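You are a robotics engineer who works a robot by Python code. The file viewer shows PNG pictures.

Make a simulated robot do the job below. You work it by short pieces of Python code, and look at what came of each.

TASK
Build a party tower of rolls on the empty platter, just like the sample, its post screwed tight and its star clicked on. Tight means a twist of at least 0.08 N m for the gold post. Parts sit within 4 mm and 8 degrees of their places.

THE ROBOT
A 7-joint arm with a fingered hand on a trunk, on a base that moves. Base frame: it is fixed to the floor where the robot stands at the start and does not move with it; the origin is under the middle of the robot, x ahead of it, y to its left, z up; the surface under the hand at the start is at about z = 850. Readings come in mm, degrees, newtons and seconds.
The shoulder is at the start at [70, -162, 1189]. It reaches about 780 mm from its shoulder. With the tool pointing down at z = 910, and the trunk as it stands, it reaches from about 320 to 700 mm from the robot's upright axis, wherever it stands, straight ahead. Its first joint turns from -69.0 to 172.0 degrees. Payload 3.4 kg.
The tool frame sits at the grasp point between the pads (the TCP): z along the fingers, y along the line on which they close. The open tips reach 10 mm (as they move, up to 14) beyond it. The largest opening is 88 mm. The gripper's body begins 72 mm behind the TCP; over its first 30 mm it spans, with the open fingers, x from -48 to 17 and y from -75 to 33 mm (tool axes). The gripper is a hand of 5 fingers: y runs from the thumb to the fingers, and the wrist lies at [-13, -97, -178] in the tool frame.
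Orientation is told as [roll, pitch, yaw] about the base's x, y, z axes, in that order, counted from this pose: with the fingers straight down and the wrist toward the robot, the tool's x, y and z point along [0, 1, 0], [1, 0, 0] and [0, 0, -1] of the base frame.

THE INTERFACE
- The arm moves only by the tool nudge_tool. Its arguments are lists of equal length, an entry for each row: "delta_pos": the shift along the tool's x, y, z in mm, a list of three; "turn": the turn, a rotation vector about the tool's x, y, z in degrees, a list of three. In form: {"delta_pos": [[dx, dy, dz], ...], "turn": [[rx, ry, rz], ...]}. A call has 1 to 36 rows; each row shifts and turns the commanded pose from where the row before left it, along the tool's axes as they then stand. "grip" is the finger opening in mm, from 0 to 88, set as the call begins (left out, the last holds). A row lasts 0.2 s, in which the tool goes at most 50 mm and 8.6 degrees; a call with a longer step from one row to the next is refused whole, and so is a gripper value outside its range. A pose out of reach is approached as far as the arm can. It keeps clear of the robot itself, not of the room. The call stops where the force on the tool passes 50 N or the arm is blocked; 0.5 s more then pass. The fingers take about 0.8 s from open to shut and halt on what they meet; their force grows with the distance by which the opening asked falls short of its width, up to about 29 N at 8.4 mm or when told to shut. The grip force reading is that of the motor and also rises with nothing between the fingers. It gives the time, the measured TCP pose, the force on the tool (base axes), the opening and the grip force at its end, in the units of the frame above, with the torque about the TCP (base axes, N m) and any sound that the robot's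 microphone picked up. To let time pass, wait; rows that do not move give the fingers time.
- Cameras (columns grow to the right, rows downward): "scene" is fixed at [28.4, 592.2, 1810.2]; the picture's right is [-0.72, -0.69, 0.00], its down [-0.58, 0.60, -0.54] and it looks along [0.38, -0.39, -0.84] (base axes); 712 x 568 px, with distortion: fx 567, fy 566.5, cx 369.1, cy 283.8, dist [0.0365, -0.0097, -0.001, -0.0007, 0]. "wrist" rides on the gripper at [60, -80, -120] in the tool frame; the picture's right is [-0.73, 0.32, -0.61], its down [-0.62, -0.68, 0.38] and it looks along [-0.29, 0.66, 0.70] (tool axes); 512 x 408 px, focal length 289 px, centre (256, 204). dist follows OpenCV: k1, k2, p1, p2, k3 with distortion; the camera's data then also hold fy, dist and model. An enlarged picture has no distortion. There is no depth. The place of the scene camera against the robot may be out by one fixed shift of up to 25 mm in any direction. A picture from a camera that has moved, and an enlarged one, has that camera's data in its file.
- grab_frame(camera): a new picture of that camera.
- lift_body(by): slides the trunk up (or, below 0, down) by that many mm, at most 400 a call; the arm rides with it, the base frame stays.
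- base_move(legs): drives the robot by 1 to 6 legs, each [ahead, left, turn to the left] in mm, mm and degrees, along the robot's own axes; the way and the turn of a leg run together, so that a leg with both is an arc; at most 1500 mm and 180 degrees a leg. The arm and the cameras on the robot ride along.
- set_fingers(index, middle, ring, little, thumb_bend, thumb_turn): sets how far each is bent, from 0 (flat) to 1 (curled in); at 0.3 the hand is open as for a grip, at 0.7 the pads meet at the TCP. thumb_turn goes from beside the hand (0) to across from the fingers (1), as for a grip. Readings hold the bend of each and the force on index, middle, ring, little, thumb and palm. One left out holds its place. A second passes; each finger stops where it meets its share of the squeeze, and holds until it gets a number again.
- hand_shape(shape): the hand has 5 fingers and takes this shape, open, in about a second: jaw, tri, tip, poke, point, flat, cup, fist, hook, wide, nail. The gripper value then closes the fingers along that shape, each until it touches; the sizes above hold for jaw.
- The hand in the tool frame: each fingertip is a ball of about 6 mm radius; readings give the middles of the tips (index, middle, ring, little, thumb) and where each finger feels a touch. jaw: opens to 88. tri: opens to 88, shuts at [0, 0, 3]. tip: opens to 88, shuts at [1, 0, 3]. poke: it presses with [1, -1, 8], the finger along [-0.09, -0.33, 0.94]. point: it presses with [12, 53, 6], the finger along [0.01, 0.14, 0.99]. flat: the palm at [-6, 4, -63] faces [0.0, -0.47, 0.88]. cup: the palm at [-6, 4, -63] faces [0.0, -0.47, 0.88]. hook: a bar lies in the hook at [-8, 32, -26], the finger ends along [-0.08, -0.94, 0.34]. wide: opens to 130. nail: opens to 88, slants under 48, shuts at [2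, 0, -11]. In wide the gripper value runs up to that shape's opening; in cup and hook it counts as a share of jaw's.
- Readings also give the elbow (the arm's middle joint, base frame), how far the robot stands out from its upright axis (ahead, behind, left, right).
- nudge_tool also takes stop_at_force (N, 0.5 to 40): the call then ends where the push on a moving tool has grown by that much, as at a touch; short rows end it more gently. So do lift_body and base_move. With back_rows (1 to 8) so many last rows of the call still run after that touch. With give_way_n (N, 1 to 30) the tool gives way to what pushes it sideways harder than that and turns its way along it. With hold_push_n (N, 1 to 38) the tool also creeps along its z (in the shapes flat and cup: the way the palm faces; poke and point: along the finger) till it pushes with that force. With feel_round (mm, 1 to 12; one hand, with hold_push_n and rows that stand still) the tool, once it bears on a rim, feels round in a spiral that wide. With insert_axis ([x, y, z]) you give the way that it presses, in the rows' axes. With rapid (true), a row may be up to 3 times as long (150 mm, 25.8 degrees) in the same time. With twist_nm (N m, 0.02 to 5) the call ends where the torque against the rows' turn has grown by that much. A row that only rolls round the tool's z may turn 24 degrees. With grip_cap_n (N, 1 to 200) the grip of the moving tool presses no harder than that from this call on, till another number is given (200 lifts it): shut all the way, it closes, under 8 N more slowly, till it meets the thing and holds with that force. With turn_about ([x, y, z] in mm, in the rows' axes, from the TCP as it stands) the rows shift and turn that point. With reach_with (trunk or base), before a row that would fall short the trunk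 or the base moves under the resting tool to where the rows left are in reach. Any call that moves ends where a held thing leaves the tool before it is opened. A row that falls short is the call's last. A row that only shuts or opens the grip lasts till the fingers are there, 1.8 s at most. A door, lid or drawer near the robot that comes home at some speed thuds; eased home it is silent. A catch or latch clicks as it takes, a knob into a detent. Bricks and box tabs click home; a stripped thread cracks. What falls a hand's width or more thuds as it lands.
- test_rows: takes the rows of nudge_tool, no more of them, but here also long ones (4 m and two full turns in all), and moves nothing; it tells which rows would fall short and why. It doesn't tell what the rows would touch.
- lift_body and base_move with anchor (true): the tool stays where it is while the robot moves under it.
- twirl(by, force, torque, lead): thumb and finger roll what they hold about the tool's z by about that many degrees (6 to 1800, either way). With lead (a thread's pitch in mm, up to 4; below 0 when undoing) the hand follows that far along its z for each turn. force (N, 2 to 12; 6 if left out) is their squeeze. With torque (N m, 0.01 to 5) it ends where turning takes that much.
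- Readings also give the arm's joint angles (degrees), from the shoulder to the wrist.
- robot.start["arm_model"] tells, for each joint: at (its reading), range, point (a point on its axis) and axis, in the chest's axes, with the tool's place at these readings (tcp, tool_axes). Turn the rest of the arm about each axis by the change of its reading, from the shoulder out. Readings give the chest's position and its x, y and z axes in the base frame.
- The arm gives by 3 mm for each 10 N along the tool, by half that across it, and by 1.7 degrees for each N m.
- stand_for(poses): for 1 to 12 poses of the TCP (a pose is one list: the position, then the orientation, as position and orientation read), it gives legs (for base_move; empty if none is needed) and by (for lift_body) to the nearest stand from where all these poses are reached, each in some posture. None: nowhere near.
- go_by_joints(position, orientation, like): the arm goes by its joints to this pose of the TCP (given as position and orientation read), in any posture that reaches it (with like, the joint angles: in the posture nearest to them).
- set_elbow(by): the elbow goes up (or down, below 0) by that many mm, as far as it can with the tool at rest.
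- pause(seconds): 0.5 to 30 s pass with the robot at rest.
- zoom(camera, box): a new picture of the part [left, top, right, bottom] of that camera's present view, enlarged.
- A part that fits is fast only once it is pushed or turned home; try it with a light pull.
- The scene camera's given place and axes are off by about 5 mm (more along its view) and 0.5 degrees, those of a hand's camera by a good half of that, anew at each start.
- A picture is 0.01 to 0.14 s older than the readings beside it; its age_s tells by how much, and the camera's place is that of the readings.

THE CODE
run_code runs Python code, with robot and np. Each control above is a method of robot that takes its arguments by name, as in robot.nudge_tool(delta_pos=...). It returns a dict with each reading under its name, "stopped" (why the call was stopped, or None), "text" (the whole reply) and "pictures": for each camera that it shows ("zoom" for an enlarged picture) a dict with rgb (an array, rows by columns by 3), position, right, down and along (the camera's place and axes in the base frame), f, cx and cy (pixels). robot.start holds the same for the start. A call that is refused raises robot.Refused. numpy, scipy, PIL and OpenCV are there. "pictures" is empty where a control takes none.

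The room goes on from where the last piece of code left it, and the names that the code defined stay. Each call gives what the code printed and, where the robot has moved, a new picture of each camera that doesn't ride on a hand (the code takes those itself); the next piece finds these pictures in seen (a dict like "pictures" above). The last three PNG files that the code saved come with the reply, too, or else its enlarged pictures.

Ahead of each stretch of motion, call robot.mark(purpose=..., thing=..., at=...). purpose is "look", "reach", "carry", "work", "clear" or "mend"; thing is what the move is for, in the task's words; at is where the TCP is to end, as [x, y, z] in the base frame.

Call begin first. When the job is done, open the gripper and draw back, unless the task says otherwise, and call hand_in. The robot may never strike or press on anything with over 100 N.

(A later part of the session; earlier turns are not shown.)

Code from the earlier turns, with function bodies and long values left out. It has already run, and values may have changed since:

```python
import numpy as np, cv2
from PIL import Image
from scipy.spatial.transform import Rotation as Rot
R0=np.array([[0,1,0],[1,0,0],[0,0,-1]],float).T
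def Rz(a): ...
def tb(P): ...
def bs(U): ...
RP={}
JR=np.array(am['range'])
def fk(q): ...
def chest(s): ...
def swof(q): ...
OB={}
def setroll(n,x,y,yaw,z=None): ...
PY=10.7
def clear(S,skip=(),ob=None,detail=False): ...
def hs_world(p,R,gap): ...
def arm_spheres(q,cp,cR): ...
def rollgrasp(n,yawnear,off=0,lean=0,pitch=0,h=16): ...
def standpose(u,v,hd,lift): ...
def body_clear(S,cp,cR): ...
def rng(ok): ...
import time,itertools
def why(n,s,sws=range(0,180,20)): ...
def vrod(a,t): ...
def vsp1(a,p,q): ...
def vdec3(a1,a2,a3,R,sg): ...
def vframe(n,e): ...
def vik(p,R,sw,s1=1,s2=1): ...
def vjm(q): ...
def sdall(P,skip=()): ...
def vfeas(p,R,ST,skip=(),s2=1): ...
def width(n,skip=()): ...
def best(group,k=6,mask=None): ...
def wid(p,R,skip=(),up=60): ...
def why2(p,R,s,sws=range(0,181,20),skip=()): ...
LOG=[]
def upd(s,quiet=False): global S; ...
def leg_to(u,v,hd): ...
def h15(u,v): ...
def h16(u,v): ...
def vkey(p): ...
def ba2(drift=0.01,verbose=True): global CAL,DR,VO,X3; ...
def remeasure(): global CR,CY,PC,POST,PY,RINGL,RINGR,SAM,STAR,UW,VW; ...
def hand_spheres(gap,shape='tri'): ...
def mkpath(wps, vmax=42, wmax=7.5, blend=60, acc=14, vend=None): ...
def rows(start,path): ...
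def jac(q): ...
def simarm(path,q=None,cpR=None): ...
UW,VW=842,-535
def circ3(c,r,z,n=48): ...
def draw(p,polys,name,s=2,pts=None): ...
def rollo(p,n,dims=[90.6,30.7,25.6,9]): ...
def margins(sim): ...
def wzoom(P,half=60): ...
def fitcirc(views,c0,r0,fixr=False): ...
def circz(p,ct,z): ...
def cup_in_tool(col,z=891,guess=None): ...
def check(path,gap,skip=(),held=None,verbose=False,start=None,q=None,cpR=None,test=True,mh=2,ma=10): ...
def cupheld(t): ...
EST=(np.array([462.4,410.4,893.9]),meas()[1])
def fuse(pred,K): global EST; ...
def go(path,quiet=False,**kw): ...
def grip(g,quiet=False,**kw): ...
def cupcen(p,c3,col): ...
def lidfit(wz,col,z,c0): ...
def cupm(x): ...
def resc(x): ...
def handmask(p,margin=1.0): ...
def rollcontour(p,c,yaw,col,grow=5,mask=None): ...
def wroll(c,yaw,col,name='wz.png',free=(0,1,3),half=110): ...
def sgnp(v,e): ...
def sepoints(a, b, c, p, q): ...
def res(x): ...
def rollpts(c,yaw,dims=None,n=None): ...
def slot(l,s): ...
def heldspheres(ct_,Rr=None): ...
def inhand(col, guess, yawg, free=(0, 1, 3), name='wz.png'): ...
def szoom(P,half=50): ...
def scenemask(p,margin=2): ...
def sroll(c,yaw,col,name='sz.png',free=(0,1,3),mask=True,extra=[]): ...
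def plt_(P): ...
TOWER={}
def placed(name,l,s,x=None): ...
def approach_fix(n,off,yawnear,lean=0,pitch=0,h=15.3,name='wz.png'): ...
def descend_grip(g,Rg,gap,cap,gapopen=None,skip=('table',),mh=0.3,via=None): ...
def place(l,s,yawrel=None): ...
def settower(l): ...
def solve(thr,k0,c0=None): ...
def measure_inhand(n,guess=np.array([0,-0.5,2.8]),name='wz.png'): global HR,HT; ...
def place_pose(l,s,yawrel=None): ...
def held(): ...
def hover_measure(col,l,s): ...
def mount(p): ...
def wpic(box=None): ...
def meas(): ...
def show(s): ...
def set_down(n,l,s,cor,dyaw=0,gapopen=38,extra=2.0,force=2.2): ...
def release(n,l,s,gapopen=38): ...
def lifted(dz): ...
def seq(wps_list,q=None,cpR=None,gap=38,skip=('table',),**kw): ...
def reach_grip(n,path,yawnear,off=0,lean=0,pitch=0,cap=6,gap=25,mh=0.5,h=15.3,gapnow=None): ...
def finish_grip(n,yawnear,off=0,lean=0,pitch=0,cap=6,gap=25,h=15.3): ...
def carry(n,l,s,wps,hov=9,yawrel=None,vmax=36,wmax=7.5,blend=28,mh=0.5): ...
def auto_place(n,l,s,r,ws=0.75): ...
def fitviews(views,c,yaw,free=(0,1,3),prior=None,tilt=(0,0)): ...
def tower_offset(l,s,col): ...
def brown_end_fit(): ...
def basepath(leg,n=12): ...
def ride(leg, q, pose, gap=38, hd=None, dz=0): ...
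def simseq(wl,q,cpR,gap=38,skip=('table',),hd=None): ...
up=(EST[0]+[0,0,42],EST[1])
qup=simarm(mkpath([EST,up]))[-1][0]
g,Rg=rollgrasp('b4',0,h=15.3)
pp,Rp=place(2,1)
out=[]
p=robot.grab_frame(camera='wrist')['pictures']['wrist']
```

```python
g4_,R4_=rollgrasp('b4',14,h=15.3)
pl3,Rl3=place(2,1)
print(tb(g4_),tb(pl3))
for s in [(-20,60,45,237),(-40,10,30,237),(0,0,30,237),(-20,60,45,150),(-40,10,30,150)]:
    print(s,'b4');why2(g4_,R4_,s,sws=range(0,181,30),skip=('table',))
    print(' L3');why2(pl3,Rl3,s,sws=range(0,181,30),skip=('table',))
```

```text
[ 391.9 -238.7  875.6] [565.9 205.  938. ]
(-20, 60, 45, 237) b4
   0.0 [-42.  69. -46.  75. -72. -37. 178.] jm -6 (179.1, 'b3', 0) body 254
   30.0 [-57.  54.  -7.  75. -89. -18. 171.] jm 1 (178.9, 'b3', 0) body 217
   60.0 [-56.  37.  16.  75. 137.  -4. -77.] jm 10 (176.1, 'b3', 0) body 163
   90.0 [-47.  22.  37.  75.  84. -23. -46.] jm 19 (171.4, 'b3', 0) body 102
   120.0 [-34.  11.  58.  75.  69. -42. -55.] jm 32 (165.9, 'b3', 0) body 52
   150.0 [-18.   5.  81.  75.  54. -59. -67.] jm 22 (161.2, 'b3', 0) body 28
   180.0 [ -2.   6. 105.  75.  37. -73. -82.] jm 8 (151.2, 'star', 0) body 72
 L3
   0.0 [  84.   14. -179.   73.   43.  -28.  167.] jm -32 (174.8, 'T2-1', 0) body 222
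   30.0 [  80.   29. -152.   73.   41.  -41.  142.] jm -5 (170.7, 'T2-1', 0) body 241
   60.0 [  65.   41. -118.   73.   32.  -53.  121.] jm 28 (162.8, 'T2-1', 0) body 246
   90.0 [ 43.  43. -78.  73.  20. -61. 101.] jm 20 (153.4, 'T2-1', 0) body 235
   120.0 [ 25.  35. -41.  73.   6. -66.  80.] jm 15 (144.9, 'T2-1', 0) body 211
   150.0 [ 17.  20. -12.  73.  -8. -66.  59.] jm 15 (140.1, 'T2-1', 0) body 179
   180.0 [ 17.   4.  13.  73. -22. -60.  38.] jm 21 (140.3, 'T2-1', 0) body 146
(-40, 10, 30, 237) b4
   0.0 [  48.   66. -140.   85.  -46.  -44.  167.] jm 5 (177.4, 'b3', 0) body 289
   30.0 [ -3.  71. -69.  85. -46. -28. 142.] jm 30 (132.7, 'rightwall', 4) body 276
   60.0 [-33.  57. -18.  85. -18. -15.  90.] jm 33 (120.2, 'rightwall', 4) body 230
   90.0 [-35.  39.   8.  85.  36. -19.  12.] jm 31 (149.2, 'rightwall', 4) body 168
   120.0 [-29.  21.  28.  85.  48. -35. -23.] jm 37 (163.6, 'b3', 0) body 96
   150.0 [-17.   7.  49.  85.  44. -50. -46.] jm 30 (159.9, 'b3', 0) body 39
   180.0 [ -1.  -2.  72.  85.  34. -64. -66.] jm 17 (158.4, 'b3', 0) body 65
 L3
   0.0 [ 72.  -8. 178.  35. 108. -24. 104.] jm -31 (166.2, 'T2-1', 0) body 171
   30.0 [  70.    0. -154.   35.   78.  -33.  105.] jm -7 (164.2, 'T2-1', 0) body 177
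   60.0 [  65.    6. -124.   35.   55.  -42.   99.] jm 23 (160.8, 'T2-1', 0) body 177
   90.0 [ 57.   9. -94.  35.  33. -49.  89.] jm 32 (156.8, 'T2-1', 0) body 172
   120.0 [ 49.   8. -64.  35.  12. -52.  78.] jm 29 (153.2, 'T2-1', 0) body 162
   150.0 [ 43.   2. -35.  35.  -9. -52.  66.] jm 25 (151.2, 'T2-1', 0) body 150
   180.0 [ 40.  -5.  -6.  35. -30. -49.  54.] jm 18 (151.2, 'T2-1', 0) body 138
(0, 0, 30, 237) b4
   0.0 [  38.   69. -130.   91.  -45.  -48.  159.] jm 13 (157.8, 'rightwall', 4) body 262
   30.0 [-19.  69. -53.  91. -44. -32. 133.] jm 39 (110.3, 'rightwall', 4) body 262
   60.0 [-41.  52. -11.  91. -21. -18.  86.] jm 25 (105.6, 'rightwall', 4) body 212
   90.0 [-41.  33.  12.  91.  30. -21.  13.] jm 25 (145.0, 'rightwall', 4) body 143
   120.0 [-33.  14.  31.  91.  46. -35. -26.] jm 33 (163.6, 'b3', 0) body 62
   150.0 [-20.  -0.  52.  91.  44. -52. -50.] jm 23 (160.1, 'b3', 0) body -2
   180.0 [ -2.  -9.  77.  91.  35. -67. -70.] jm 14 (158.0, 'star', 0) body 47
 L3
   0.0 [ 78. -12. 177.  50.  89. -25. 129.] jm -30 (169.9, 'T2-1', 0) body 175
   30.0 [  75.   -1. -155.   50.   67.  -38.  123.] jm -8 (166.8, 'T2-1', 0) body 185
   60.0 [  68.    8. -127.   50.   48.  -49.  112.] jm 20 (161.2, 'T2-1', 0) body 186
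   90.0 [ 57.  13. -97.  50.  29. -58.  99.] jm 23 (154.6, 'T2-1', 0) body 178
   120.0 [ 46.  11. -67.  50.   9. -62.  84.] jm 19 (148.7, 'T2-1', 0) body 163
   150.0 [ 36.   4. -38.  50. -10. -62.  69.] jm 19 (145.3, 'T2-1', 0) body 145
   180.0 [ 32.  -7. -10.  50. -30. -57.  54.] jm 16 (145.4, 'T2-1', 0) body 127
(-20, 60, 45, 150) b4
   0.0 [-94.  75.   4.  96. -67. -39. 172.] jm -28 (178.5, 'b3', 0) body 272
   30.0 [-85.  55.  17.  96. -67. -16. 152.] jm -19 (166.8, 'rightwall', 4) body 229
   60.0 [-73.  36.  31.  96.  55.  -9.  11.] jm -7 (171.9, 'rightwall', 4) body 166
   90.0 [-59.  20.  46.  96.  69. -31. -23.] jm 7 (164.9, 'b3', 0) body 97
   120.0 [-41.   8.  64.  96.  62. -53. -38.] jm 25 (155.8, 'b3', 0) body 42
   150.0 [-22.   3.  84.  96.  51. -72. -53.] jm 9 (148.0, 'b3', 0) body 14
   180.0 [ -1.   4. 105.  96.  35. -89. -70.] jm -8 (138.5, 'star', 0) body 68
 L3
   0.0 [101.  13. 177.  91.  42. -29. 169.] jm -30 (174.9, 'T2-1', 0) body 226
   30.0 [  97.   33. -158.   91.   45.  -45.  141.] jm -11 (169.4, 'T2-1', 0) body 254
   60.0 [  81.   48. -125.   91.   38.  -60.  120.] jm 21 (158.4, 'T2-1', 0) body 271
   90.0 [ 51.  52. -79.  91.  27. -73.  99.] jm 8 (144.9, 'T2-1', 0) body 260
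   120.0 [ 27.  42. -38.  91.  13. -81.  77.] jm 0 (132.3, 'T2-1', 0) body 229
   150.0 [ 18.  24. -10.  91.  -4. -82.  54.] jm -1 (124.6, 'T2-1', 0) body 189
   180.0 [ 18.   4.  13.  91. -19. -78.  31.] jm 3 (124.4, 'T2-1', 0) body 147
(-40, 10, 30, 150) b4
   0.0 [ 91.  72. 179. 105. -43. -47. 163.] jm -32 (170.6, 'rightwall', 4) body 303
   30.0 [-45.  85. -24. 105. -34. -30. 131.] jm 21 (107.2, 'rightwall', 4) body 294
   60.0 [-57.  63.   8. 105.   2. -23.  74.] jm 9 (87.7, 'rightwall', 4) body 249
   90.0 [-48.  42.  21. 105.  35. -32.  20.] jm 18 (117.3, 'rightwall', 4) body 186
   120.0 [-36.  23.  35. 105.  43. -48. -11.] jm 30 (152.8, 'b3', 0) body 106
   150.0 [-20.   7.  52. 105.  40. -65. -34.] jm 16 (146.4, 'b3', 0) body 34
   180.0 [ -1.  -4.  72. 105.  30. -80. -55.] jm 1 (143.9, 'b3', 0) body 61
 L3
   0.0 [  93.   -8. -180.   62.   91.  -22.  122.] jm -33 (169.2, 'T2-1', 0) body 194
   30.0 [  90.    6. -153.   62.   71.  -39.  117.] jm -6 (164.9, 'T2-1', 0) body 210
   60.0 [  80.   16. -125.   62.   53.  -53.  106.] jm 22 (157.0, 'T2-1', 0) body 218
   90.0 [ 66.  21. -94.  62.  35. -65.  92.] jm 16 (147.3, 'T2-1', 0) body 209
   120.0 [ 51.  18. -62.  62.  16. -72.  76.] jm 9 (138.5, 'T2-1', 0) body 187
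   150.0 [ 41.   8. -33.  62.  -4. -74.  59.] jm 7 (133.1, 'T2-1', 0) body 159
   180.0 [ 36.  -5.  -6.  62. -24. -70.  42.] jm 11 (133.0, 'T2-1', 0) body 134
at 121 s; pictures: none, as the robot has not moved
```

```python
up=lifted(45);path=mkpath([EST,up],vmax=20,acc=9)
sim=simarm(path);print(sim[-1])
leg=leg_to(-40,10,30);print(leg)
r=ride(leg,sim[-1][0],up,gap=104);print(r[0],r[1],tb(r[2][0]))
dp,tr=rows(meas(),path);print(robot.test_rows(delta_pos=dp,turn=tr)['text'])
g,Rg=rollgrasp('b4',14,h=15.3);print(tb(g))
qq=seq([[r[2],(g+[0,0,40],Rg)]],q=sim[-1][0],cpR=r[3],verbose=True)
```

```text
(array([-64.2,  43.5,  27. , 108.5, -80.3,  32.5, 124.2]), np.float64(0.1243959327233623))
[-206.69503889376065, 25.898346330274816, -41.50000000000001]
(29.1, 'T2-1', 14) 71 [ 293.6 -211.6  986.1]
every row is in reach
fingertips at the last pose, as now bent (base frame): [[433.0, 364.0, 991.0], [448.0, 368.0, 986.0], [482.0, 307.0, 1036.0], [493.0, 308.0, 1038.0], [464.0, 248.0, 986.0]]
[ 391.9 -238.7  875.6]
0 [ 298.3 -212.9  982.7] [-64.  44.  26. 108. -82.  31. 126.] sw 73 e 0.2 (93.5, 'star', 14) (88.7, 'rightwall', 4) 
1 [ 309.1 -215.8  975. ] [-62.  45.  24. 107. -86.  27. 132.] sw 72 e 0.1 (80.9, 'star', 14) (88.8, 'rightwall', 4) 
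2 [ 325.7 -220.4  963. ] [-60.  47.  21. 105. -95.  22. 145.] sw 72 e 0.0 (63.0, 'star', 14) (89.7, 'rightwall', 4) 
3 [ 343.6 -225.4  950.2] [ -55.   44.   19.  103. -110.   22.  160.] sw 77 e 0.0 (47.0, 'star', 9) (99.4, 'rightwall', 4) 
4 [ 361.5 -230.3  937.4] [ -48.   39.   20.  101. -123.   27.  169.] sw 88 e 0.0 (33.4, 'star', 9) (119.3, 'rightwall', 4) 
5 [ 377.6 -234.8  925.9] [ -41.   32.   23.   99. -131.   33.  172.] sw 101 e 0.0 (30.2, 'b4', 14) (146.7, 'rightwall', 4) 
6 [ 387.7 -237.6  918.6] [ -37.   28.   25.   97. -136.   36.  172.] sw 109 e 0.1 (25.3, 'b4', 14) (167.8, 'rightwall', 4) 
7 [ 391.9 -238.7  915.6] [ -35.   26.   26.   96. -138.   37.  172.] sw 113 e 0.0 (24.1, 'b4', 14) (176.6, 'rightwall', 4) 
8 rows; hand (24.1, 'b4', 14, 7) arm (88.7, 'rightwall', 4, 0) held  ikerr 0.2 margins [ 0. 12.] q end [ -35.   26.   26.   96. -138.   37.  172.] sw 113
at 121 s; pictures: scene
```

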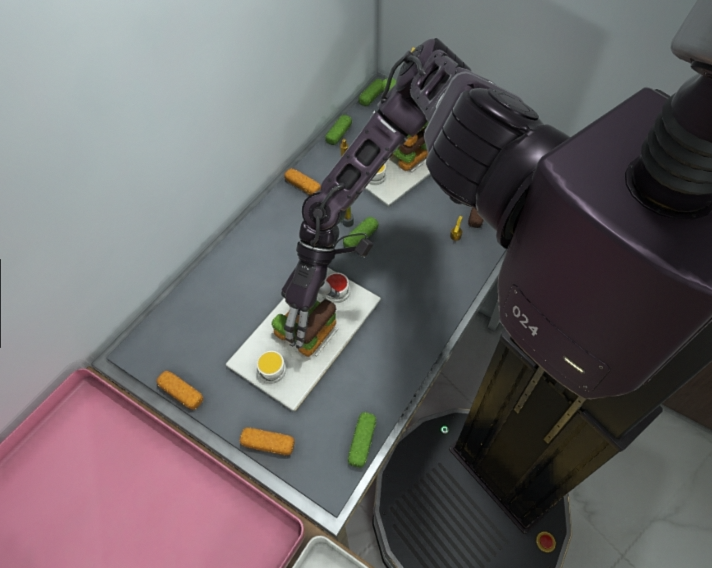

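```python
robot.mark(purpose='clear',thing='brown roll',at=up[0].round(1).tolist())
go(path)
if not S['stopped'] and EST[0][2]>980:
    robot.mark(purpose='reach',thing='brown roll',at=g.round(1).tolist())
    upd(robot.base_move(legs=[leg]));EST=meas();print(tb(EST[0]),S['robot x, y, heading'],S['chest position'])
    c,yw=slot(2,-1);xs,e,ps,cts=sroll(c,yw,'b',mask=False);print('b1 vs slot',plt_(xs)-plt_(c),round(xs[3]-yw,1),e,len(cts))
```

```text
t 122.5 stop  | pos [451.5, 306.8, 985.2] tb [505.1 207.1 985.2] ori [10.3, -2.6, 101.3] | F [-0.2, -0.3, 0.3] gap 105.9 ff [0.0, 0.0, 0.0] False | q [-67, 48, 24, 108, -75, 27, 122] sw 67 cz 1424.5
   err [-0.   1.  -1.3] [0.18, 0.12, -0.05]
t 124.9 stop  | pos [335.9, -142.9, 984.1] tb [ 299.2 -209.1  984.1] ori [10.5, -2.4, 60.0] | F [0.3, 0.5, 0.2] gap 106.6 ff [0.0, 0.1, 0.0] False | q [-67, 48, 24, 108, -75, 27, 122] sw 67 cz 1424.3
[ 299.4 -208.9  983.8] [-38.8, 3.1, 41.8] [-37.3, -0.3, 1424.3]
b1 vs slot [-1.2 -0.3] -0.7 0.18421068176516642 257
at 125 s; pictures: scene, sz.png
```

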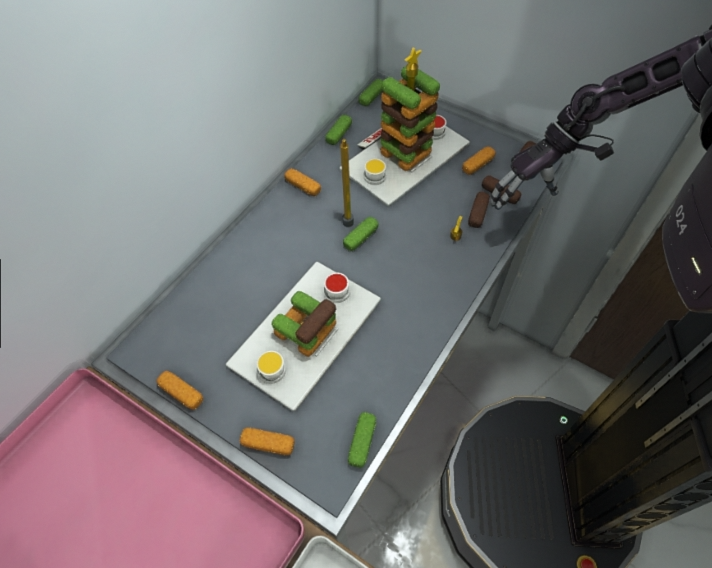

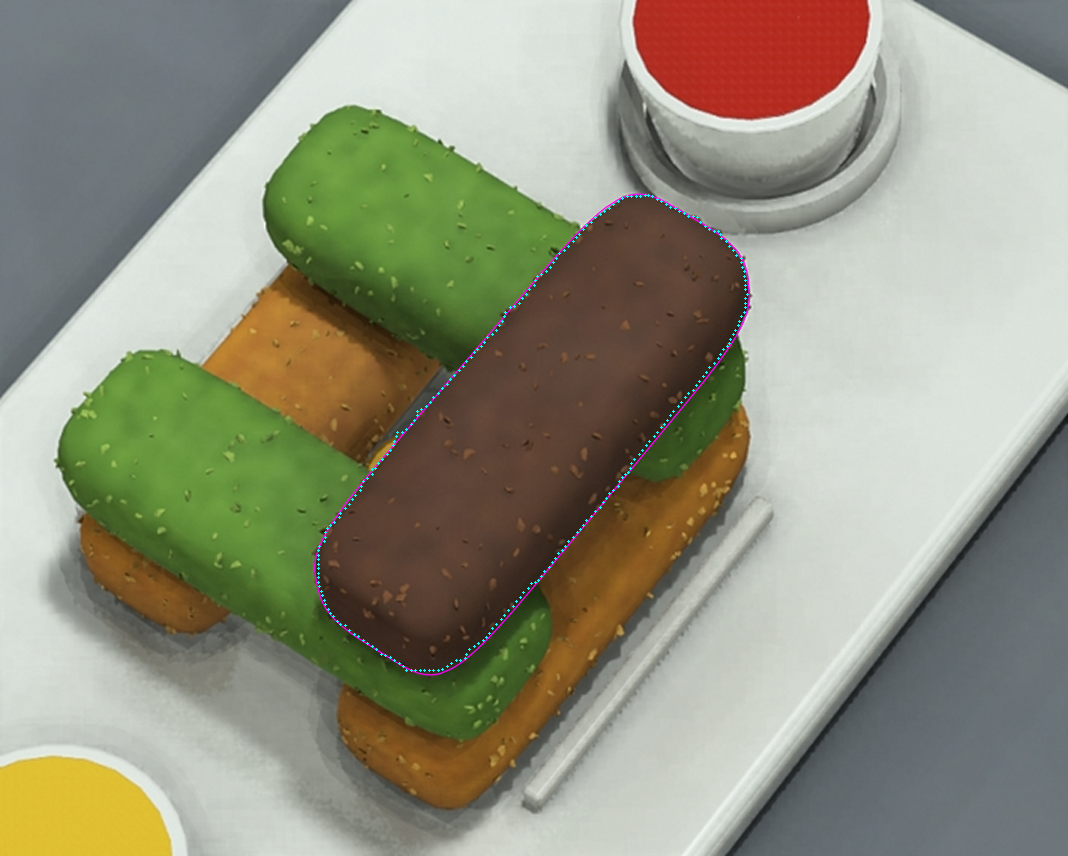

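```python
g,Rg=rollgrasp('b4',14,h=15.3);pl3,Rl3=place(2,1)
def testw(wl):
    dp,tr=rows(meas(),wl);t=robot.test_rows(delta_pos=dp,turn=tr)['text'];print(t.split('fingertips at')[0].strip());return t.startswith('every row')
wl=[(g+[0,0,40],Rg),(g,Rg),(g+[0,0,90],Rg),(pl3+[0,0,50],Rl3),(pl3,Rl3)]
testw(wl)
cpR=chest(S)
def ikall(p,R,sw,cpR=None,s1=1,s2=1):
    cp,cR=chest(S) if cpR is None else cpR
    q,ok,E,W=vik(((p-cp)@cR)[None],(cR.T@R)[None],np.array([float(sw)]),s1,s2);return q[0]
def jpath(q0,q1,n=20,cpR=None):
    cp,cR=chest(S) if cpR is None else cpR;out=[]
    for f in np.linspace(0,1,n+1):
        q=q0+(q1-q0)*f;p,R,_,_=fk(q);out.append((q,cp+cR@p,cR@R))
    return out
def jcheck(q0,q1,gap,cpR=None,hd=None,verbose=False,skip=()):
    cp,cR=chest(S) if cpR is None else cpR;w=[];a=[];hl=[]
    for q,p,R in jpath(q0,q1,cpR=(cp,cR)):
        w.append(clear(hs_world(p,R,gap),skip));a.append(clear(arm_spheres(q,cp,cR)))
        if hd is not None: H=hd.copy();H[:,:3]=p+H[:,:3]@R.T;hl.append(clear(H,skip))
        if verbose: print(tb(p),q.round(),'tilt',round(np.degrees(np.arccos(-R[2,2]))),w[-1],a[-1])
    print('joint path: hand',min(w),'arm',min(a),min(hl) if hl else '')
q0=np.array(S['joint angles'])
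for sw in (45,60,75,90):
    q1=ikall(g+[0,0,55],Rg,sw);print(sw,q1.round());jcheck(q0,q1,104)
    seq([[(g+[0,0,55],Rg),(g,Rg)],[(g,Rg),(g+[0,0,90],Rg),(pl3+[0,0,50],Rl3),(pl3,Rl3)]],q=q1,skip=('table','b4'))
```

```text
would fall short: row 4, 5 (row 4: joint 5, 7 at its end (1 is at the shoulder); short by 346.0 mm and 12.0 degrees; another posture of the arm reaches the last pose; with reach_with the robot looks for a place from which the rows are in reach)
45 [-45.  72. -16. 100. -25. -24. 110.]
joint path: hand (20.0, 'star', 9) arm (83.8, 'rightwall', 4) 
4 rows; hand (37.0, 'star', 12, 2) arm (98.7, 'rightwall', 4, 0) held  ikerr 0.1 margins [24. 46.] q end [-32.  61. -23.  86. -27. -18. 104.] sw 54
18 rows; hand (10.5, 'T2-1', 26, 17) arm (94.9, 'rightwall', 4, 2) held  ikerr 0.3 margins [ 8. 28.] q end [ 44.   5. -45.  37.  -2. -54.  70.] sw 140
60 [-49.  61.  -1. 100.  -4. -21.  78.]
joint path: hand (38.2, 'star', 9) arm (83.8, 'rightwall', 4) 
4 rows; hand (37.0, 'star', 12, 2) arm (97.8, 'rightwall', 4, 0) held  ikerr 0.1 margins [19. 46.] q end [-36.  54. -11.  86.  -7. -15.  74.] sw 65
18 rows; hand (10.5, 'T2-1', 26, 17) arm (89.0, 'rightwall', 4, 3) held  ikerr 0.3 margins [ 8. 27.] q end [ 43.   4. -39.  37.  -6. -54.  68.] sw 146
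75 [-48.  51.   8. 100.  18. -22.  45.]
joint path: hand (43.9, 'star', 9) arm (83.8, 'rightwall', 4) 
4 rows; hand (37.0, 'star', 12, 2) arm (107.9, 'rightwall', 4, 0) held  ikerr 0.3 margins [20. 46.] q end [-37.  47.  -1.  86.  17. -16.  42.] sw 77
18 rows; hand (10.5, 'T2-1', 26, 17) arm (99.1, 'rightwall', 4, 3) held  ikerr 0.3 margins [ 8. 25.] q end [ 41.   1. -27.  37. -15. -53.  63.] sw 158
90 [-44.  41.  17. 100.  34. -28.  19.]
joint path: hand (43.9, 'star', 9) arm (83.8, 'rightwall', 4) 
4 rows; hand (37.0, 'star', 12, 2) arm (128.7, 'rightwall', 4, 0) held  ikerr 0.2 margins [23. 46.] q end [-36.  39.   8.  86.  34. -20.  15.] sw 89
18 rows; hand (10.5, 'T2-1', 26, 17) arm (121.5, 'rightwall', 4, 2) held  ikerr 0.3 margins [ 9. 21.] q end [ 40.  -3. -15.  37. -24. -52.  57.] sw 171
at 125 s; pictures: scene
```

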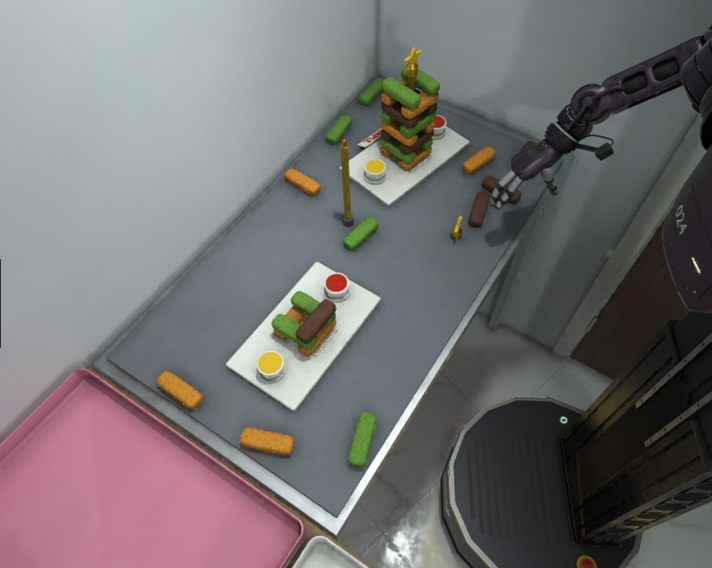

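```python
def ori_of(R):
    return Rot.from_matrix(R@R0.T).as_euler('xyz',degrees=True)
print(ori_of(meas()[1]),S['orientation'])
hv=g+[0,0,70];q1=ikall(hv,Rg,72);print(q1.round());jcheck(q0,q1,106,verbose=False)
if np.abs(ori_of(meas()[1])-S['orientation']).max()<0.3:
    robot.mark(purpose='reach',thing='brown roll',at=g.round(1).tolist())
    upd(robot.go_by_joints(position=hv.tolist(),orientation=ori_of(Rg).tolist(),like=q1.tolist()));EST=meas();print(EST[0]-hv,S['text'])
```

```text
[10.5 -2.4 60. ] [10.5, -2.4, 60.0]
[-51.  54.  10. 103.  16. -23.  50.]
joint path: hand (49.0, 'star', 9) arm (83.8, 'rightwall', 4) 
t 127.2 stop  | pos [431.9, -152.6, 945.9] tb [ 391.2 -238.4  945.9] ori [0.0, 0.1, 25.7] | F [0.1, -0.7, -0.6] gap 106.6 ff [0.0, 0.0, 0.1] False | q [-51, 52, 11, 103, 17, -24, 48] sw 74 cz 1424.3
[-0.7 -0.2  0.1] clock: 127.2
position: [431.9, -152.6, 945.9]
orientation: [0.0, 0.1, 25.7]
contact_force: [0.1, -0.7, -0.6]
torque: [-0.01, 0.0, -0.01]
finger_gap: 106.6
gripper_force: 0.0
shape: fingers
bend: [0.21, 0.23, 1.0, 1.0, 0.14, 0.97]
finger forces: [0.0, 0.0, 0.0, 0.0, 0.1, 0.1]
fingertips: [[5.1, 58.8, -2.1], [-8.6, 60.4, 0.9], [-21.1, -4.6, -55.1], [-30.9, -5.5, -58.8], [-0.5, -62.4, -3.8]]
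joint angles: [-51.0, 52.5, 10.6, 103.4, 17.3, -24.2, 48.1]
elbow: [194.4, -338.2, 1284.7]
trunk travel left (down, up): [-912.0, 28.0]
robot x, y, heading: [-38.8, 3.1, 41.8]
stands out: [314.0, 261.0, 261.0, 489.0]
chest position: [-37.0, -1.6, 1424.3]
chest axes: [[0.7418, 0.6706, 0.0008], [-0.6706, 0.7418, 0.0024], [0.001, -0.0023, 1.0]]
at 127 s; pictures: scene
```

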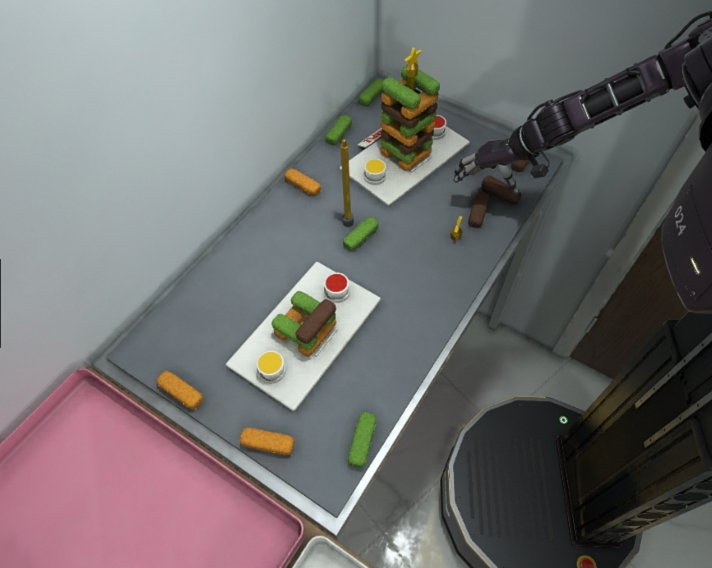

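```python
testw([(g+[0,0,30],Rg),(g,Rg),(g+[0,0,90],Rg),(pl3+[0,0,50],Rl3),(pl3,Rl3)])
path=mkpath([EST,(g+[0,0,28],Rg)],vmax=14,acc=7)
if check(path+mkpath([path[-1],(g,Rg)],vmax=14),40,skip=('table',),mh=0.5):
    go(path,grip=40);print(S['shape'],S['fingertips'])
    print(approach_fix('b4',0,14))
```

```text
every row is in reach
8 rows; hand (4.2, 'b4', 9, 7) arm (98.1, 'rightwall', 4, 0) held  ikerr 0.3 margins [16. 42.] q end [-37.  47.  -2.  86.  15. -16.  44.] sw 76
t 128.6 stop  | pos [433.5, -153.5, 903.6] tb [ 392.5 -239.6  903.6] ori [0.0, -0.1, 26.4] | F [-0.3, 0.0, -0.9] gap 35.1 ff [0.0, 0.0, 0.1] False | q [-42, 50, 3, 94, 16, -19, 46] sw 75 cz 1424.4
   err [ 1.1 -0.5 -0.6] [0.07, 0.01, 0.47]
tri [[7.5, 21.9, 2.8], [-6.6, 22.1, 2.8], [-20.9, -5.6, -46.6], [-30.1, -6.8, -52.8], [0.5, -22.8, 1.8]]
wrist sees b4 off by (tool) [ 2.4 -0.2  0. ] yaw -0.1 e 0.2 178
(array([ 432.7, -152.8,  875.6]), array([[-0.4,  0.9,  0. ],
       [ 0.9,  0.4,  0. ],
       [ 0. ,  0. , -1. ]]), array([-1.2,  2.1,  0. ]), 0.19928649686548605)
at 129 s; pictures: scene, wz.png
```

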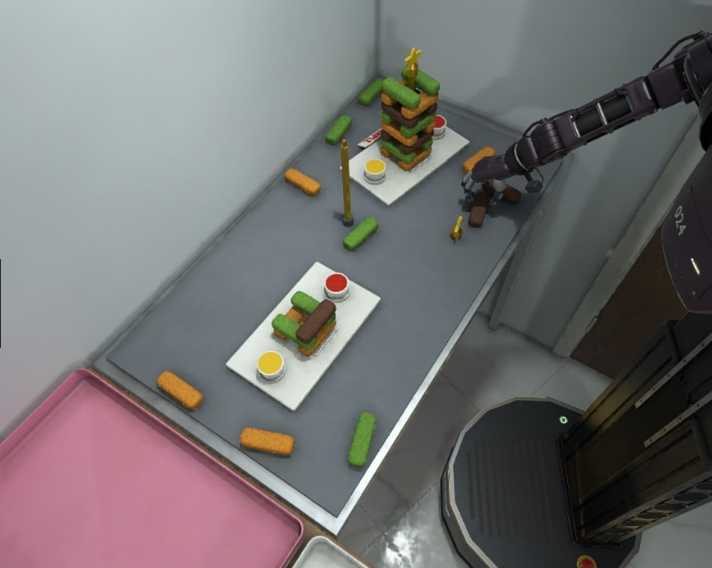

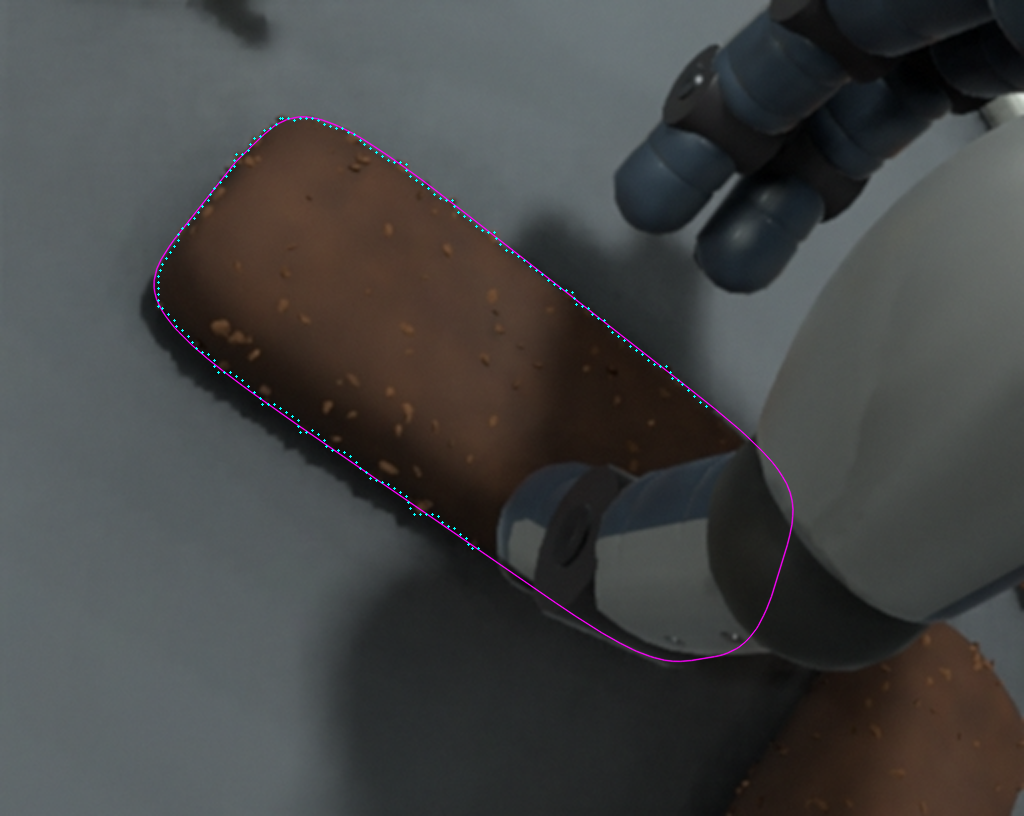

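```python
for l in LOG[-60:]:
    if 'fingertips' in l: print(l['clock'],l['shape'],l['finger_gap'],l['gripper_force'],l['fingertips'][0],l['fingertips'][1],l['fingertips'][4],l['finger forces'])
```

```text
14.4 tri 61.2 0.1 [7.3, 36.3, 2.9] [-6.7, 37.4, 3.2] [0.0, -37.4, 2.8] [0.0, 0.1, 0.0, 0.0, 0.1, 0.0]
16.5 tri 61.2 0.0 [7.3, 36.3, 2.9] [-6.7, 37.4, 3.2] [0.0, -37.4, 2.8] [0.0, 0.1, 0.1, 0.1, 0.0, 0.0]
17.9 tri 29.6 0.0 [7.5, 19.6, 3.0] [-8.0, 20.1, 3.2] [0.4, -21.1, 2.8] [0.0, 0.0, 0.0, 0.0, 0.0, 0.0]
19.8 tri 56.7 0.1 [7.1, 35.9, 2.8] [-6.9, 35.7, 3.1] [-0.5, -36.2, 2.2] [0.0, 0.1, 0.0, 0.1, 0.0, 0.0]
20.7 tri 56.7 0.2 [7.1, 35.9, 2.8] [-6.9, 35.7, 3.1] [-0.5, -36.2, 2.2] [0.1, 0.0, 0.0, 0.1, 0.0, 0.1]
22.0 tri 40.8 2.1 [6.9, 25.7, 3.4] [-7.9, 27.0, 3.3] [0.3, -25.7, 2.2] [1.4, 0.5, 0.0, 0.0, 2.2, 0.0]
23.0 tri 41.1 0.8 [8.7, 27.1, 2.7] [-7.9, 27.0, 3.3] [-0.4, -27.6, 2.8] [0.8, 0.0, 0.0, 0.0, 0.9, 0.0]
26.9 tri 41.3 1.0 [8.7, 27.1, 2.7] [-7.9, 27.0, 3.3] [1.4, -27.0, 2.6] [0.9, 0.2, 0.0, 0.0, 1.1, 0.0]
28.4 tri 40.8 0.9 [8.7, 27.1, 2.7] [-7.9, 27.0, 3.3] [0.1, -27.1, 3.2] [1.0, 0.3, 0.0, 0.1, 0.9, 0.0]
29.6 tri 62.1 0.1 [7.1, 35.5, 4.6] [-7.2, 36.3, 3.4] [-0.4, -37.3, 2.4] [0.1, 0.0, 0.0, 0.0, 0.0, 0.0]
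33.0 tri 62.1 0.1 [7.1, 35.5, 4.6] [-7.2, 36.3, 3.4] [-0.4, -37.3, 2.4] [0.1, 0.1, 0.0, 0.0, 0.0, 0.0]
34.5 tri 62.2 0.1 [7.1, 35.5, 4.6] [-7.2, 36.3, 3.4] [-0.4, -37.3, 2.4] [0.0, 0.1, 0.1, 0.0, 0.0, 0.0]
36.2 tri 39.3 0.9 [7.1, 24.2, 3.1] [-8.0, 25.5, 3.0] [0.6, -28.5, 2.0] [1.4, 0.4, 0.0, 0.1, 1.5, 0.0]
40.4 tri 39.9 0.7 [6.3, 22.6, 2.5] [-7.3, 26.1, 3.3] [1.1, -29.1, 2.1] [0.7, 0.3, 0.1, 0.1, 0.9, 0.0]
43.0 tri 39.9 0.4 [6.3, 22.6, 2.5] [-7.3, 26.1, 3.3] [1.1, -29.1, 2.1] [0.7, 0.3, 0.0, 0.0, 0.9, 0.0]
44.1 tri 61.2 0.0 [7.9, 36.3, 3.8] [-7.6, 36.3, 3.5] [-0.1, -36.4, 3.1] [0.0, 0.1, 0.1, 0.0, 0.0, 0.0]
47.9 tri 61.4 0.0 [7.9, 36.3, 3.8] [-7.6, 36.3, 3.5] [-0.1, -36.4, 3.1] [0.1, 0.1, 0.0, 0.0, 0.0, 0.0]
49.2 tri 45.8 0.0 [6.8, 29.4, 4.2] [-6.0, 28.1, 3.4] [0.0, -29.2, 2.9] [0.0, 0.1, 0.0, 0.0, 0.0, 0.0]
50.8 tri 27.8 4.9 [7.5, 17.8, 2.6] [-7.6, 19.6, 3.0] [0.3, -20.7, 2.3] [2.4, 1.9, 0.1, 0.0, 4.3, 0.0]
52.9 tri 41.6 0.0 [6.9, 27.1, 3.7] [-6.9, 26.7, 2.8] [-0.1, -27.5, 1.7] [0.0, 0.0, 0.0, 0.0, 0.0, 0.0]
54.3 tri 26.9 5.9 [6.6, 19.0, 3.7] [-6.4, 18.8, 3.6] [0.2, -21.6, 2.1] [3.2, 2.6, 0.0, 0.0, 5.6, 0.1]
58.0 tri 26.9 5.5 [6.2, 18.5, 2.5] [-7.9, 18.9, 3.4] [0.2, -21.6, 2.1] [3.1, 2.5, 0.0, 0.0, 5.6, 0.1]
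59.6 tri 27.0 6.0 [6.2, 18.5, 2.5] [-7.9, 18.9, 3.4] [0.2, -21.6, 2.1] [3.4, 2.7, 0.0, 0.0, 6.0, 0.0]
61.0 tri 39.7 0.1 [7.1, 26.0, 2.2] [-8.2, 25.8, 3.0] [0.8, -27.4, 2.5] [0.1, 0.0, 0.0, 0.0, 0.0, 0.1]
64.2 tri 40.1 0.1 [7.1, 26.0, 2.2] [-8.2, 25.8, 3.0] [0.8, -27.4, 2.5] [0.0, 0.0, 0.0, 0.1, 0.0, 0.0]
65.4 tri 40.1 0.0 [7.1, 26.0, 2.2] [-8.2, 25.8, 3.0] [0.8, -27.4, 2.5] [0.0, 0.0, 0.0, 0.0, 0.1, 0.0]
67.0 tri 25.7 9.0 [7.6, 19.1, 3.0] [-7.0, 18.8, 2.8] [-0.4, -20.2, 2.8] [3.7, 4.1, 0.0, 0.0, 7.6, 0.0]
70.9 tri 25.3 8.4 [7.6, 19.1, 3.0] [-7.0, 18.8, 2.8] [-0.4, -20.2, 2.8] [3.4, 4.4, 0.1, 0.0, 7.6, 0.1]
72.8 tri 25.3 8.7 [7.6, 19.1, 3.0] [-7.0, 18.8, 2.8] [-0.4, -20.2, 2.8] [3.7, 4.3, 0.0, 0.0, 8.1, 0.1]
74.2 tri 37.9 0.0 [8.1, 25.5, 3.4] [-6.7, 25.8, 3.8] [-0.4, -26.1, 2.7] [0.1, 0.2, 0.0, 0.0, 0.1, 0.1]
76.8 tri 37.8 0.1 [8.1, 25.5, 3.4] [-6.7, 25.8, 3.8] [-0.4, -26.1, 2.7] [0.0, 0.0, 0.0, 0.0, 0.0, 0.0]
78.0 tri 37.8 0.1 [8.1, 25.5, 3.4] [-6.7, 25.8, 3.8] [-0.4, -26.1, 2.7] [0.0, 0.0, 0.0, 0.1, 0.0, 0.1]
79.2 tri 27.2 6.2 [6.8, 19.4, 2.6] [-6.4, 18.3, 3.3] [0.2, -20.2, 1.8] [2.5, 3.1, 0.0, 0.0, 5.6, 0.0]
83.3 tri 26.9 5.4 [7.5, 18.3, 4.0] [-7.1, 19.1, 4.4] [1.3, -21.0, 2.7] [2.7, 2.5, 0.0, 0.1, 5.1, 0.1]
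84.9 tri 27.3 6.7 [6.5, 19.0, 3.1] [-7.4, 18.2, 3.1] [1.3, -21.0, 2.7] [2.8, 3.1, 0.0, 0.1, 5.8, 0.0]
86.0 tri 38.0 0.1 [7.1, 24.6, 3.0] [-7.1, 25.2, 3.3] [0.4, -24.9, 2.0] [0.1, 0.1, 0.0, 0.0, 0.0, 0.0]
89.1 tri 38.2 0.0 [7.1, 24.6, 3.0] [-7.1, 25.2, 3.3] [0.4, -24.9, 2.0] [0.0, 0.1, 0.1, 0.1, 0.1, 0.0]
90.3 tri 38.2 0.1 [7.1, 24.6, 3.0] [-7.1, 25.2, 3.3] [0.4, -24.9, 2.0] [0.0, 0.1, 0.0, 0.0, 0.0, 0.1]
91.5 tri 30.4 5.8 [7.3, 19.9, 3.0] [-6.9, 20.5, 2.9] [0.3, -19.5, 2.2] [2.2, 2.1, 0.0, 0.1, 4.3, 0.1]
95.0 tri 29.0 6.1 [7.1, 18.8, 2.6] [-6.9, 20.5, 2.9] [0.3, -19.5, 2.2] [2.3, 2.2, 0.0, 0.1, 4.5, 0.0]
96.6 tri 29.0 6.0 [7.1, 18.8, 2.6] [-6.9, 20.5, 2.9] [0.3, -19.5, 2.2] [2.2, 2.4, 0.0, 0.0, 4.7, 0.0]
98.0 tri 37.6 0.1 [7.0, 24.0, 2.8] [-7.1, 24.7, 2.7] [0.4, -25.5, 3.2] [0.1, 0.1, 0.0, 0.1, 0.0, 0.0]
102.0 tri 37.7 0.0 [7.0, 24.0, 2.8] [-7.1, 24.7, 2.7] [0.4, -25.5, 3.2] [0.0, 0.1, 0.0, 0.1, 0.0, 0.0]
103.3 fingers 71.7 0.0 [4.9, 39.5, 3.4] [-8.8, 38.9, 4.9] [-3.9, -47.9, 1.0] [0.0, 0.0, 0.0, 0.0, 0.1, 0.0]
103.8 fingers 85.2 0.0 [4.7, 45.1, 1.3] [-9.1, 47.1, 3.8] [-5.2, -54.7, -0.6] [0.1, 0.0, 0.0, 0.0, 0.1, 0.1]
105.0 fingers 92.6 0.2 [5.0, 51.9, 1.5] [-9.3, 62.9, 0.9] [-5.2, -54.7, -0.6] [0.0, 0.0, 0.0, 0.0, 0.0, 0.1]
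106.2 fingers 100.5 0.1 [6.3, 58.8, -1.9] [-9.3, 62.9, 0.9] [-4.4, -55.5, -0.5] [0.1, 0.1, 0.0, 0.1, 0.0, 0.0]
107.7 fingers 100.6 0.0 [6.3, 58.8, -1.9] [-9.3, 62.9, 0.9] [-4.4, -55.5, -0.5] [0.0, 0.1, 0.0, 0.0, 0.0, 0.0]
108.4 tri 84.2 0.1 [6.6, 52.0, 2.3] [-8.4, 50.0, 3.3] [0.0, -52.1, 0.2] [2.0, 1.0, 0.0, 0.0, 2.6, 0.0]
109.2 tri 82.6 6.0 [7.1, 50.6, 2.2] [-8.5, 49.6, 3.5] [-0.4, -50.0, 1.9] [4.0, 3.5, 0.0, 0.0, 6.7, 0.0]
110.6 tri 86.9 6.3 [7.4, 48.8, 2.4] [-8.5, 49.6, 3.5] [-0.4, -50.9, 0.6] [4.0, 2.7, 0.0, 0.0, 6.7, 0.0]
115.0 tri 85.9 6.1 [7.4, 48.8, 2.4] [-6.1, 48.9, 4.0] [-0.8, -51.0, 0.2] [3.8, 2.9, 0.0, 0.0, 6.5, 0.1]
116.6 tri 86.0 6.2 [7.6, 47.5, 3.4] [-8.2, 48.7, 3.2] [0.0, -52.5, 0.9] [4.8, 2.6, 0.1, 0.0, 6.9, 0.1]
119.5 tri 85.6 5.5 [7.4, 49.1, 2.6] [-7.9, 49.1, 2.3] [-0.4, -50.5, 0.8] [3.2, 2.8, 0.0, 0.0, 6.4, 0.0]
120.1 tri 87.8 0.0 [8.0, 49.6, 2.0] [-7.9, 49.9, 3.6] [-0.5, -52.2, 0.9] [0.5, 0.2, 0.0, 0.0, 0.7, 0.0]
121.1 fingers 104.6 0.1 [7.4, 59.0, -2.5] [-8.6, 60.4, 0.9] [-1.1, -59.7, -3.0] [0.1, 0.0, 0.1, 0.0, 0.0, 0.1]
122.5 fingers 105.9 0.1 [5.1, 58.8, -2.1] [-8.6, 60.4, 0.9] [0.1, -61.6, -3.4] [0.0, 0.0, 0.0, 0.0, 0.0, 0.0]
124.9 fingers 106.6 0.0 [5.1, 58.8, -2.1] [-8.6, 60.4, 0.9] [-0.5, -62.4, -3.8] [0.0, 0.1, 0.0, 0.1, 0.0, 0.0]
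127.2 fingers 106.6 0.0 [5.1, 58.8, -2.1] [-8.6, 60.4, 0.9] [-0.5, -62.4, -3.8] [0.0, 0.0, 0.0, 0.0, 0.1, 0.1]
128.6 tri 35.1 0.1 [7.5, 21.9, 2.8] [-6.6, 22.1, 2.8] [0.5, -22.8, 1.8] [0.0, 0.0, 0.1, 0.0, 0.1, 0.1]
at 129 s; pictures: none, as the robot has not moved
```

```python
n='b4';g,Rg,d,e=approach_fix(n,0,14);d=d*0.8;g=g+d;setroll(n,*(np.array(RP[n])+[d[0],d[1],0]))
ok=descend_grip(g,Rg,25,6,gapopen=41)
print(ok,S['finger_gap'],S['finger forces'],S['fingertips'])
if ok:
    measure_inhand(n,(OB[n][1]-EST[0])@EST[1]*[1,0,1]+[0,-.5,0]);OB.pop(n)
```

```text
wrist sees b4 off by (tool) [ 2.4 -0.2  0. ] yaw -0.1 e 0.18 176
4 rows; hand (4.6, 'b4', 25, 2) arm (115.8, 'rightwall', 4, 0) held  ikerr 0.2 margins [25. 52.] q end [-37.  47.  -2.  87.  15. -16.  44.] sw 77
t 131.0 stop  | pos [431.6, -151.3, 876.2] tb [ 391.1 -237.   876.2] ori [0.2, 0.0, 25.8] | F [0.1, 1.0, -0.5] gap 29.2 ff [2.5, 2.5, 5.0] False | q [-37, 47, -2, 87, 15, -16, 44] sw 77 cz 1424.3
    mean force [-0.22, -0.04, 0.03]
    touch [[6.5, 16.3, 2.7], [-7.1, 16.9, 2.7], None, None, [-0.6, -14.7, 2.4]]
True 29.2 [2.5, 2.5, 0.0, 0.0, 5.0, 0.0] [[7.2, 20.0, 3.8], [-7.6, 19.4, 3.3], [-21.4, -6.3, -49.3], [-30.1, -6.3, -55.4], [-0.4, -19.7, 2.0]]
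in hand [-0.1  0.8  2.6] yaw 0.0 e 0.18 118
at 131 s; pictures: scene, wz.png
```

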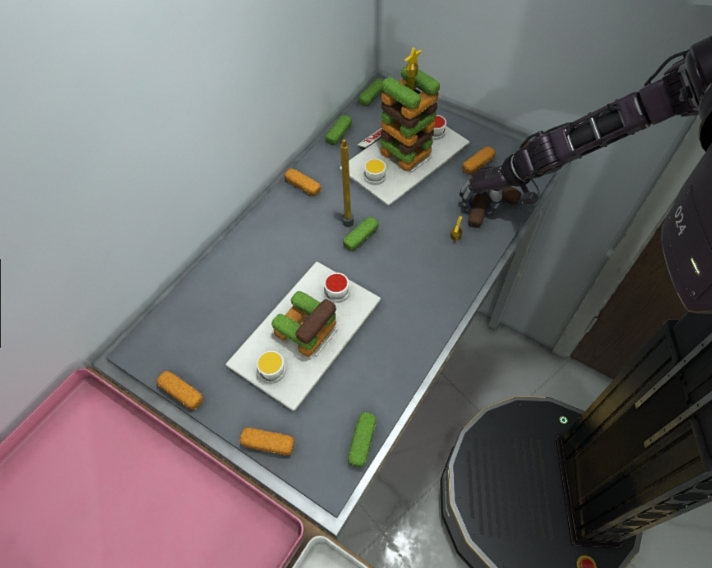

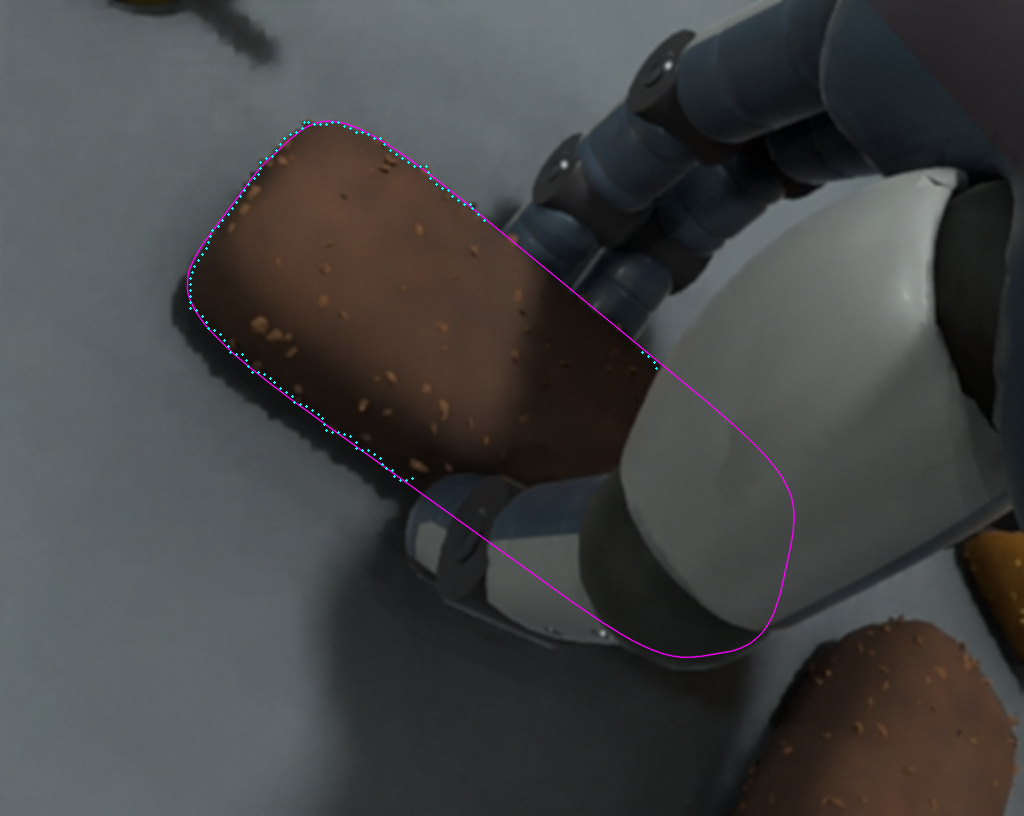

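```python
r=carry('b4',2,1,lambda pp,Rp:[lifted(85),(pp+[0,0,45],Rp)],blend=35);print(r)
```

```text
22 rows; hand (13.0, 'T1-1', 14, 21) arm (98.8, 'rightwall', 4, 3) held [(1.3, 'T1+1', 16, 21), (9.3, 'T1+1', 16, 20)] ikerr 0.2 margins [ 9. 25.] q end [ 41.   1. -27.  37. -15. -54.  63.] sw 158
t 136.1 stop  | pos [510.2, 318.7, 946.5] tb [565.  206.6 946.5] ori [0.2, -0.2, 10.6] | F [0.6, 0.6, 0.3] gap 28.8 ff [2.3, 2.7, 4.9] False | q [39, 1, -25, 42, -16, -56, 61] sw 160 cz 1426.0
    touch [[7.1, 16.6, 3.7], [-6.1, 16.4, 3.1], None, None, [-0.3, -15.5, 1.8]]
   err [-1.1  1.6 -0.9] [0.13, -0.16, 0.09]
vs slot: kin [-0.5, 1.0, 0.1] wrist [-1.2, 1.2, -0.1] 0.15 111 tilt -2.2 scene [0.7, 1.0, 0.9] 0.13 84 height 8.4
(array([-0.5,  1. ,  0.1]), array([-1.2,  1.2, -0.1]), array([0.7, 1. , 0.9]))
at 136 s; pictures: scene, wz.png, sz.png
```

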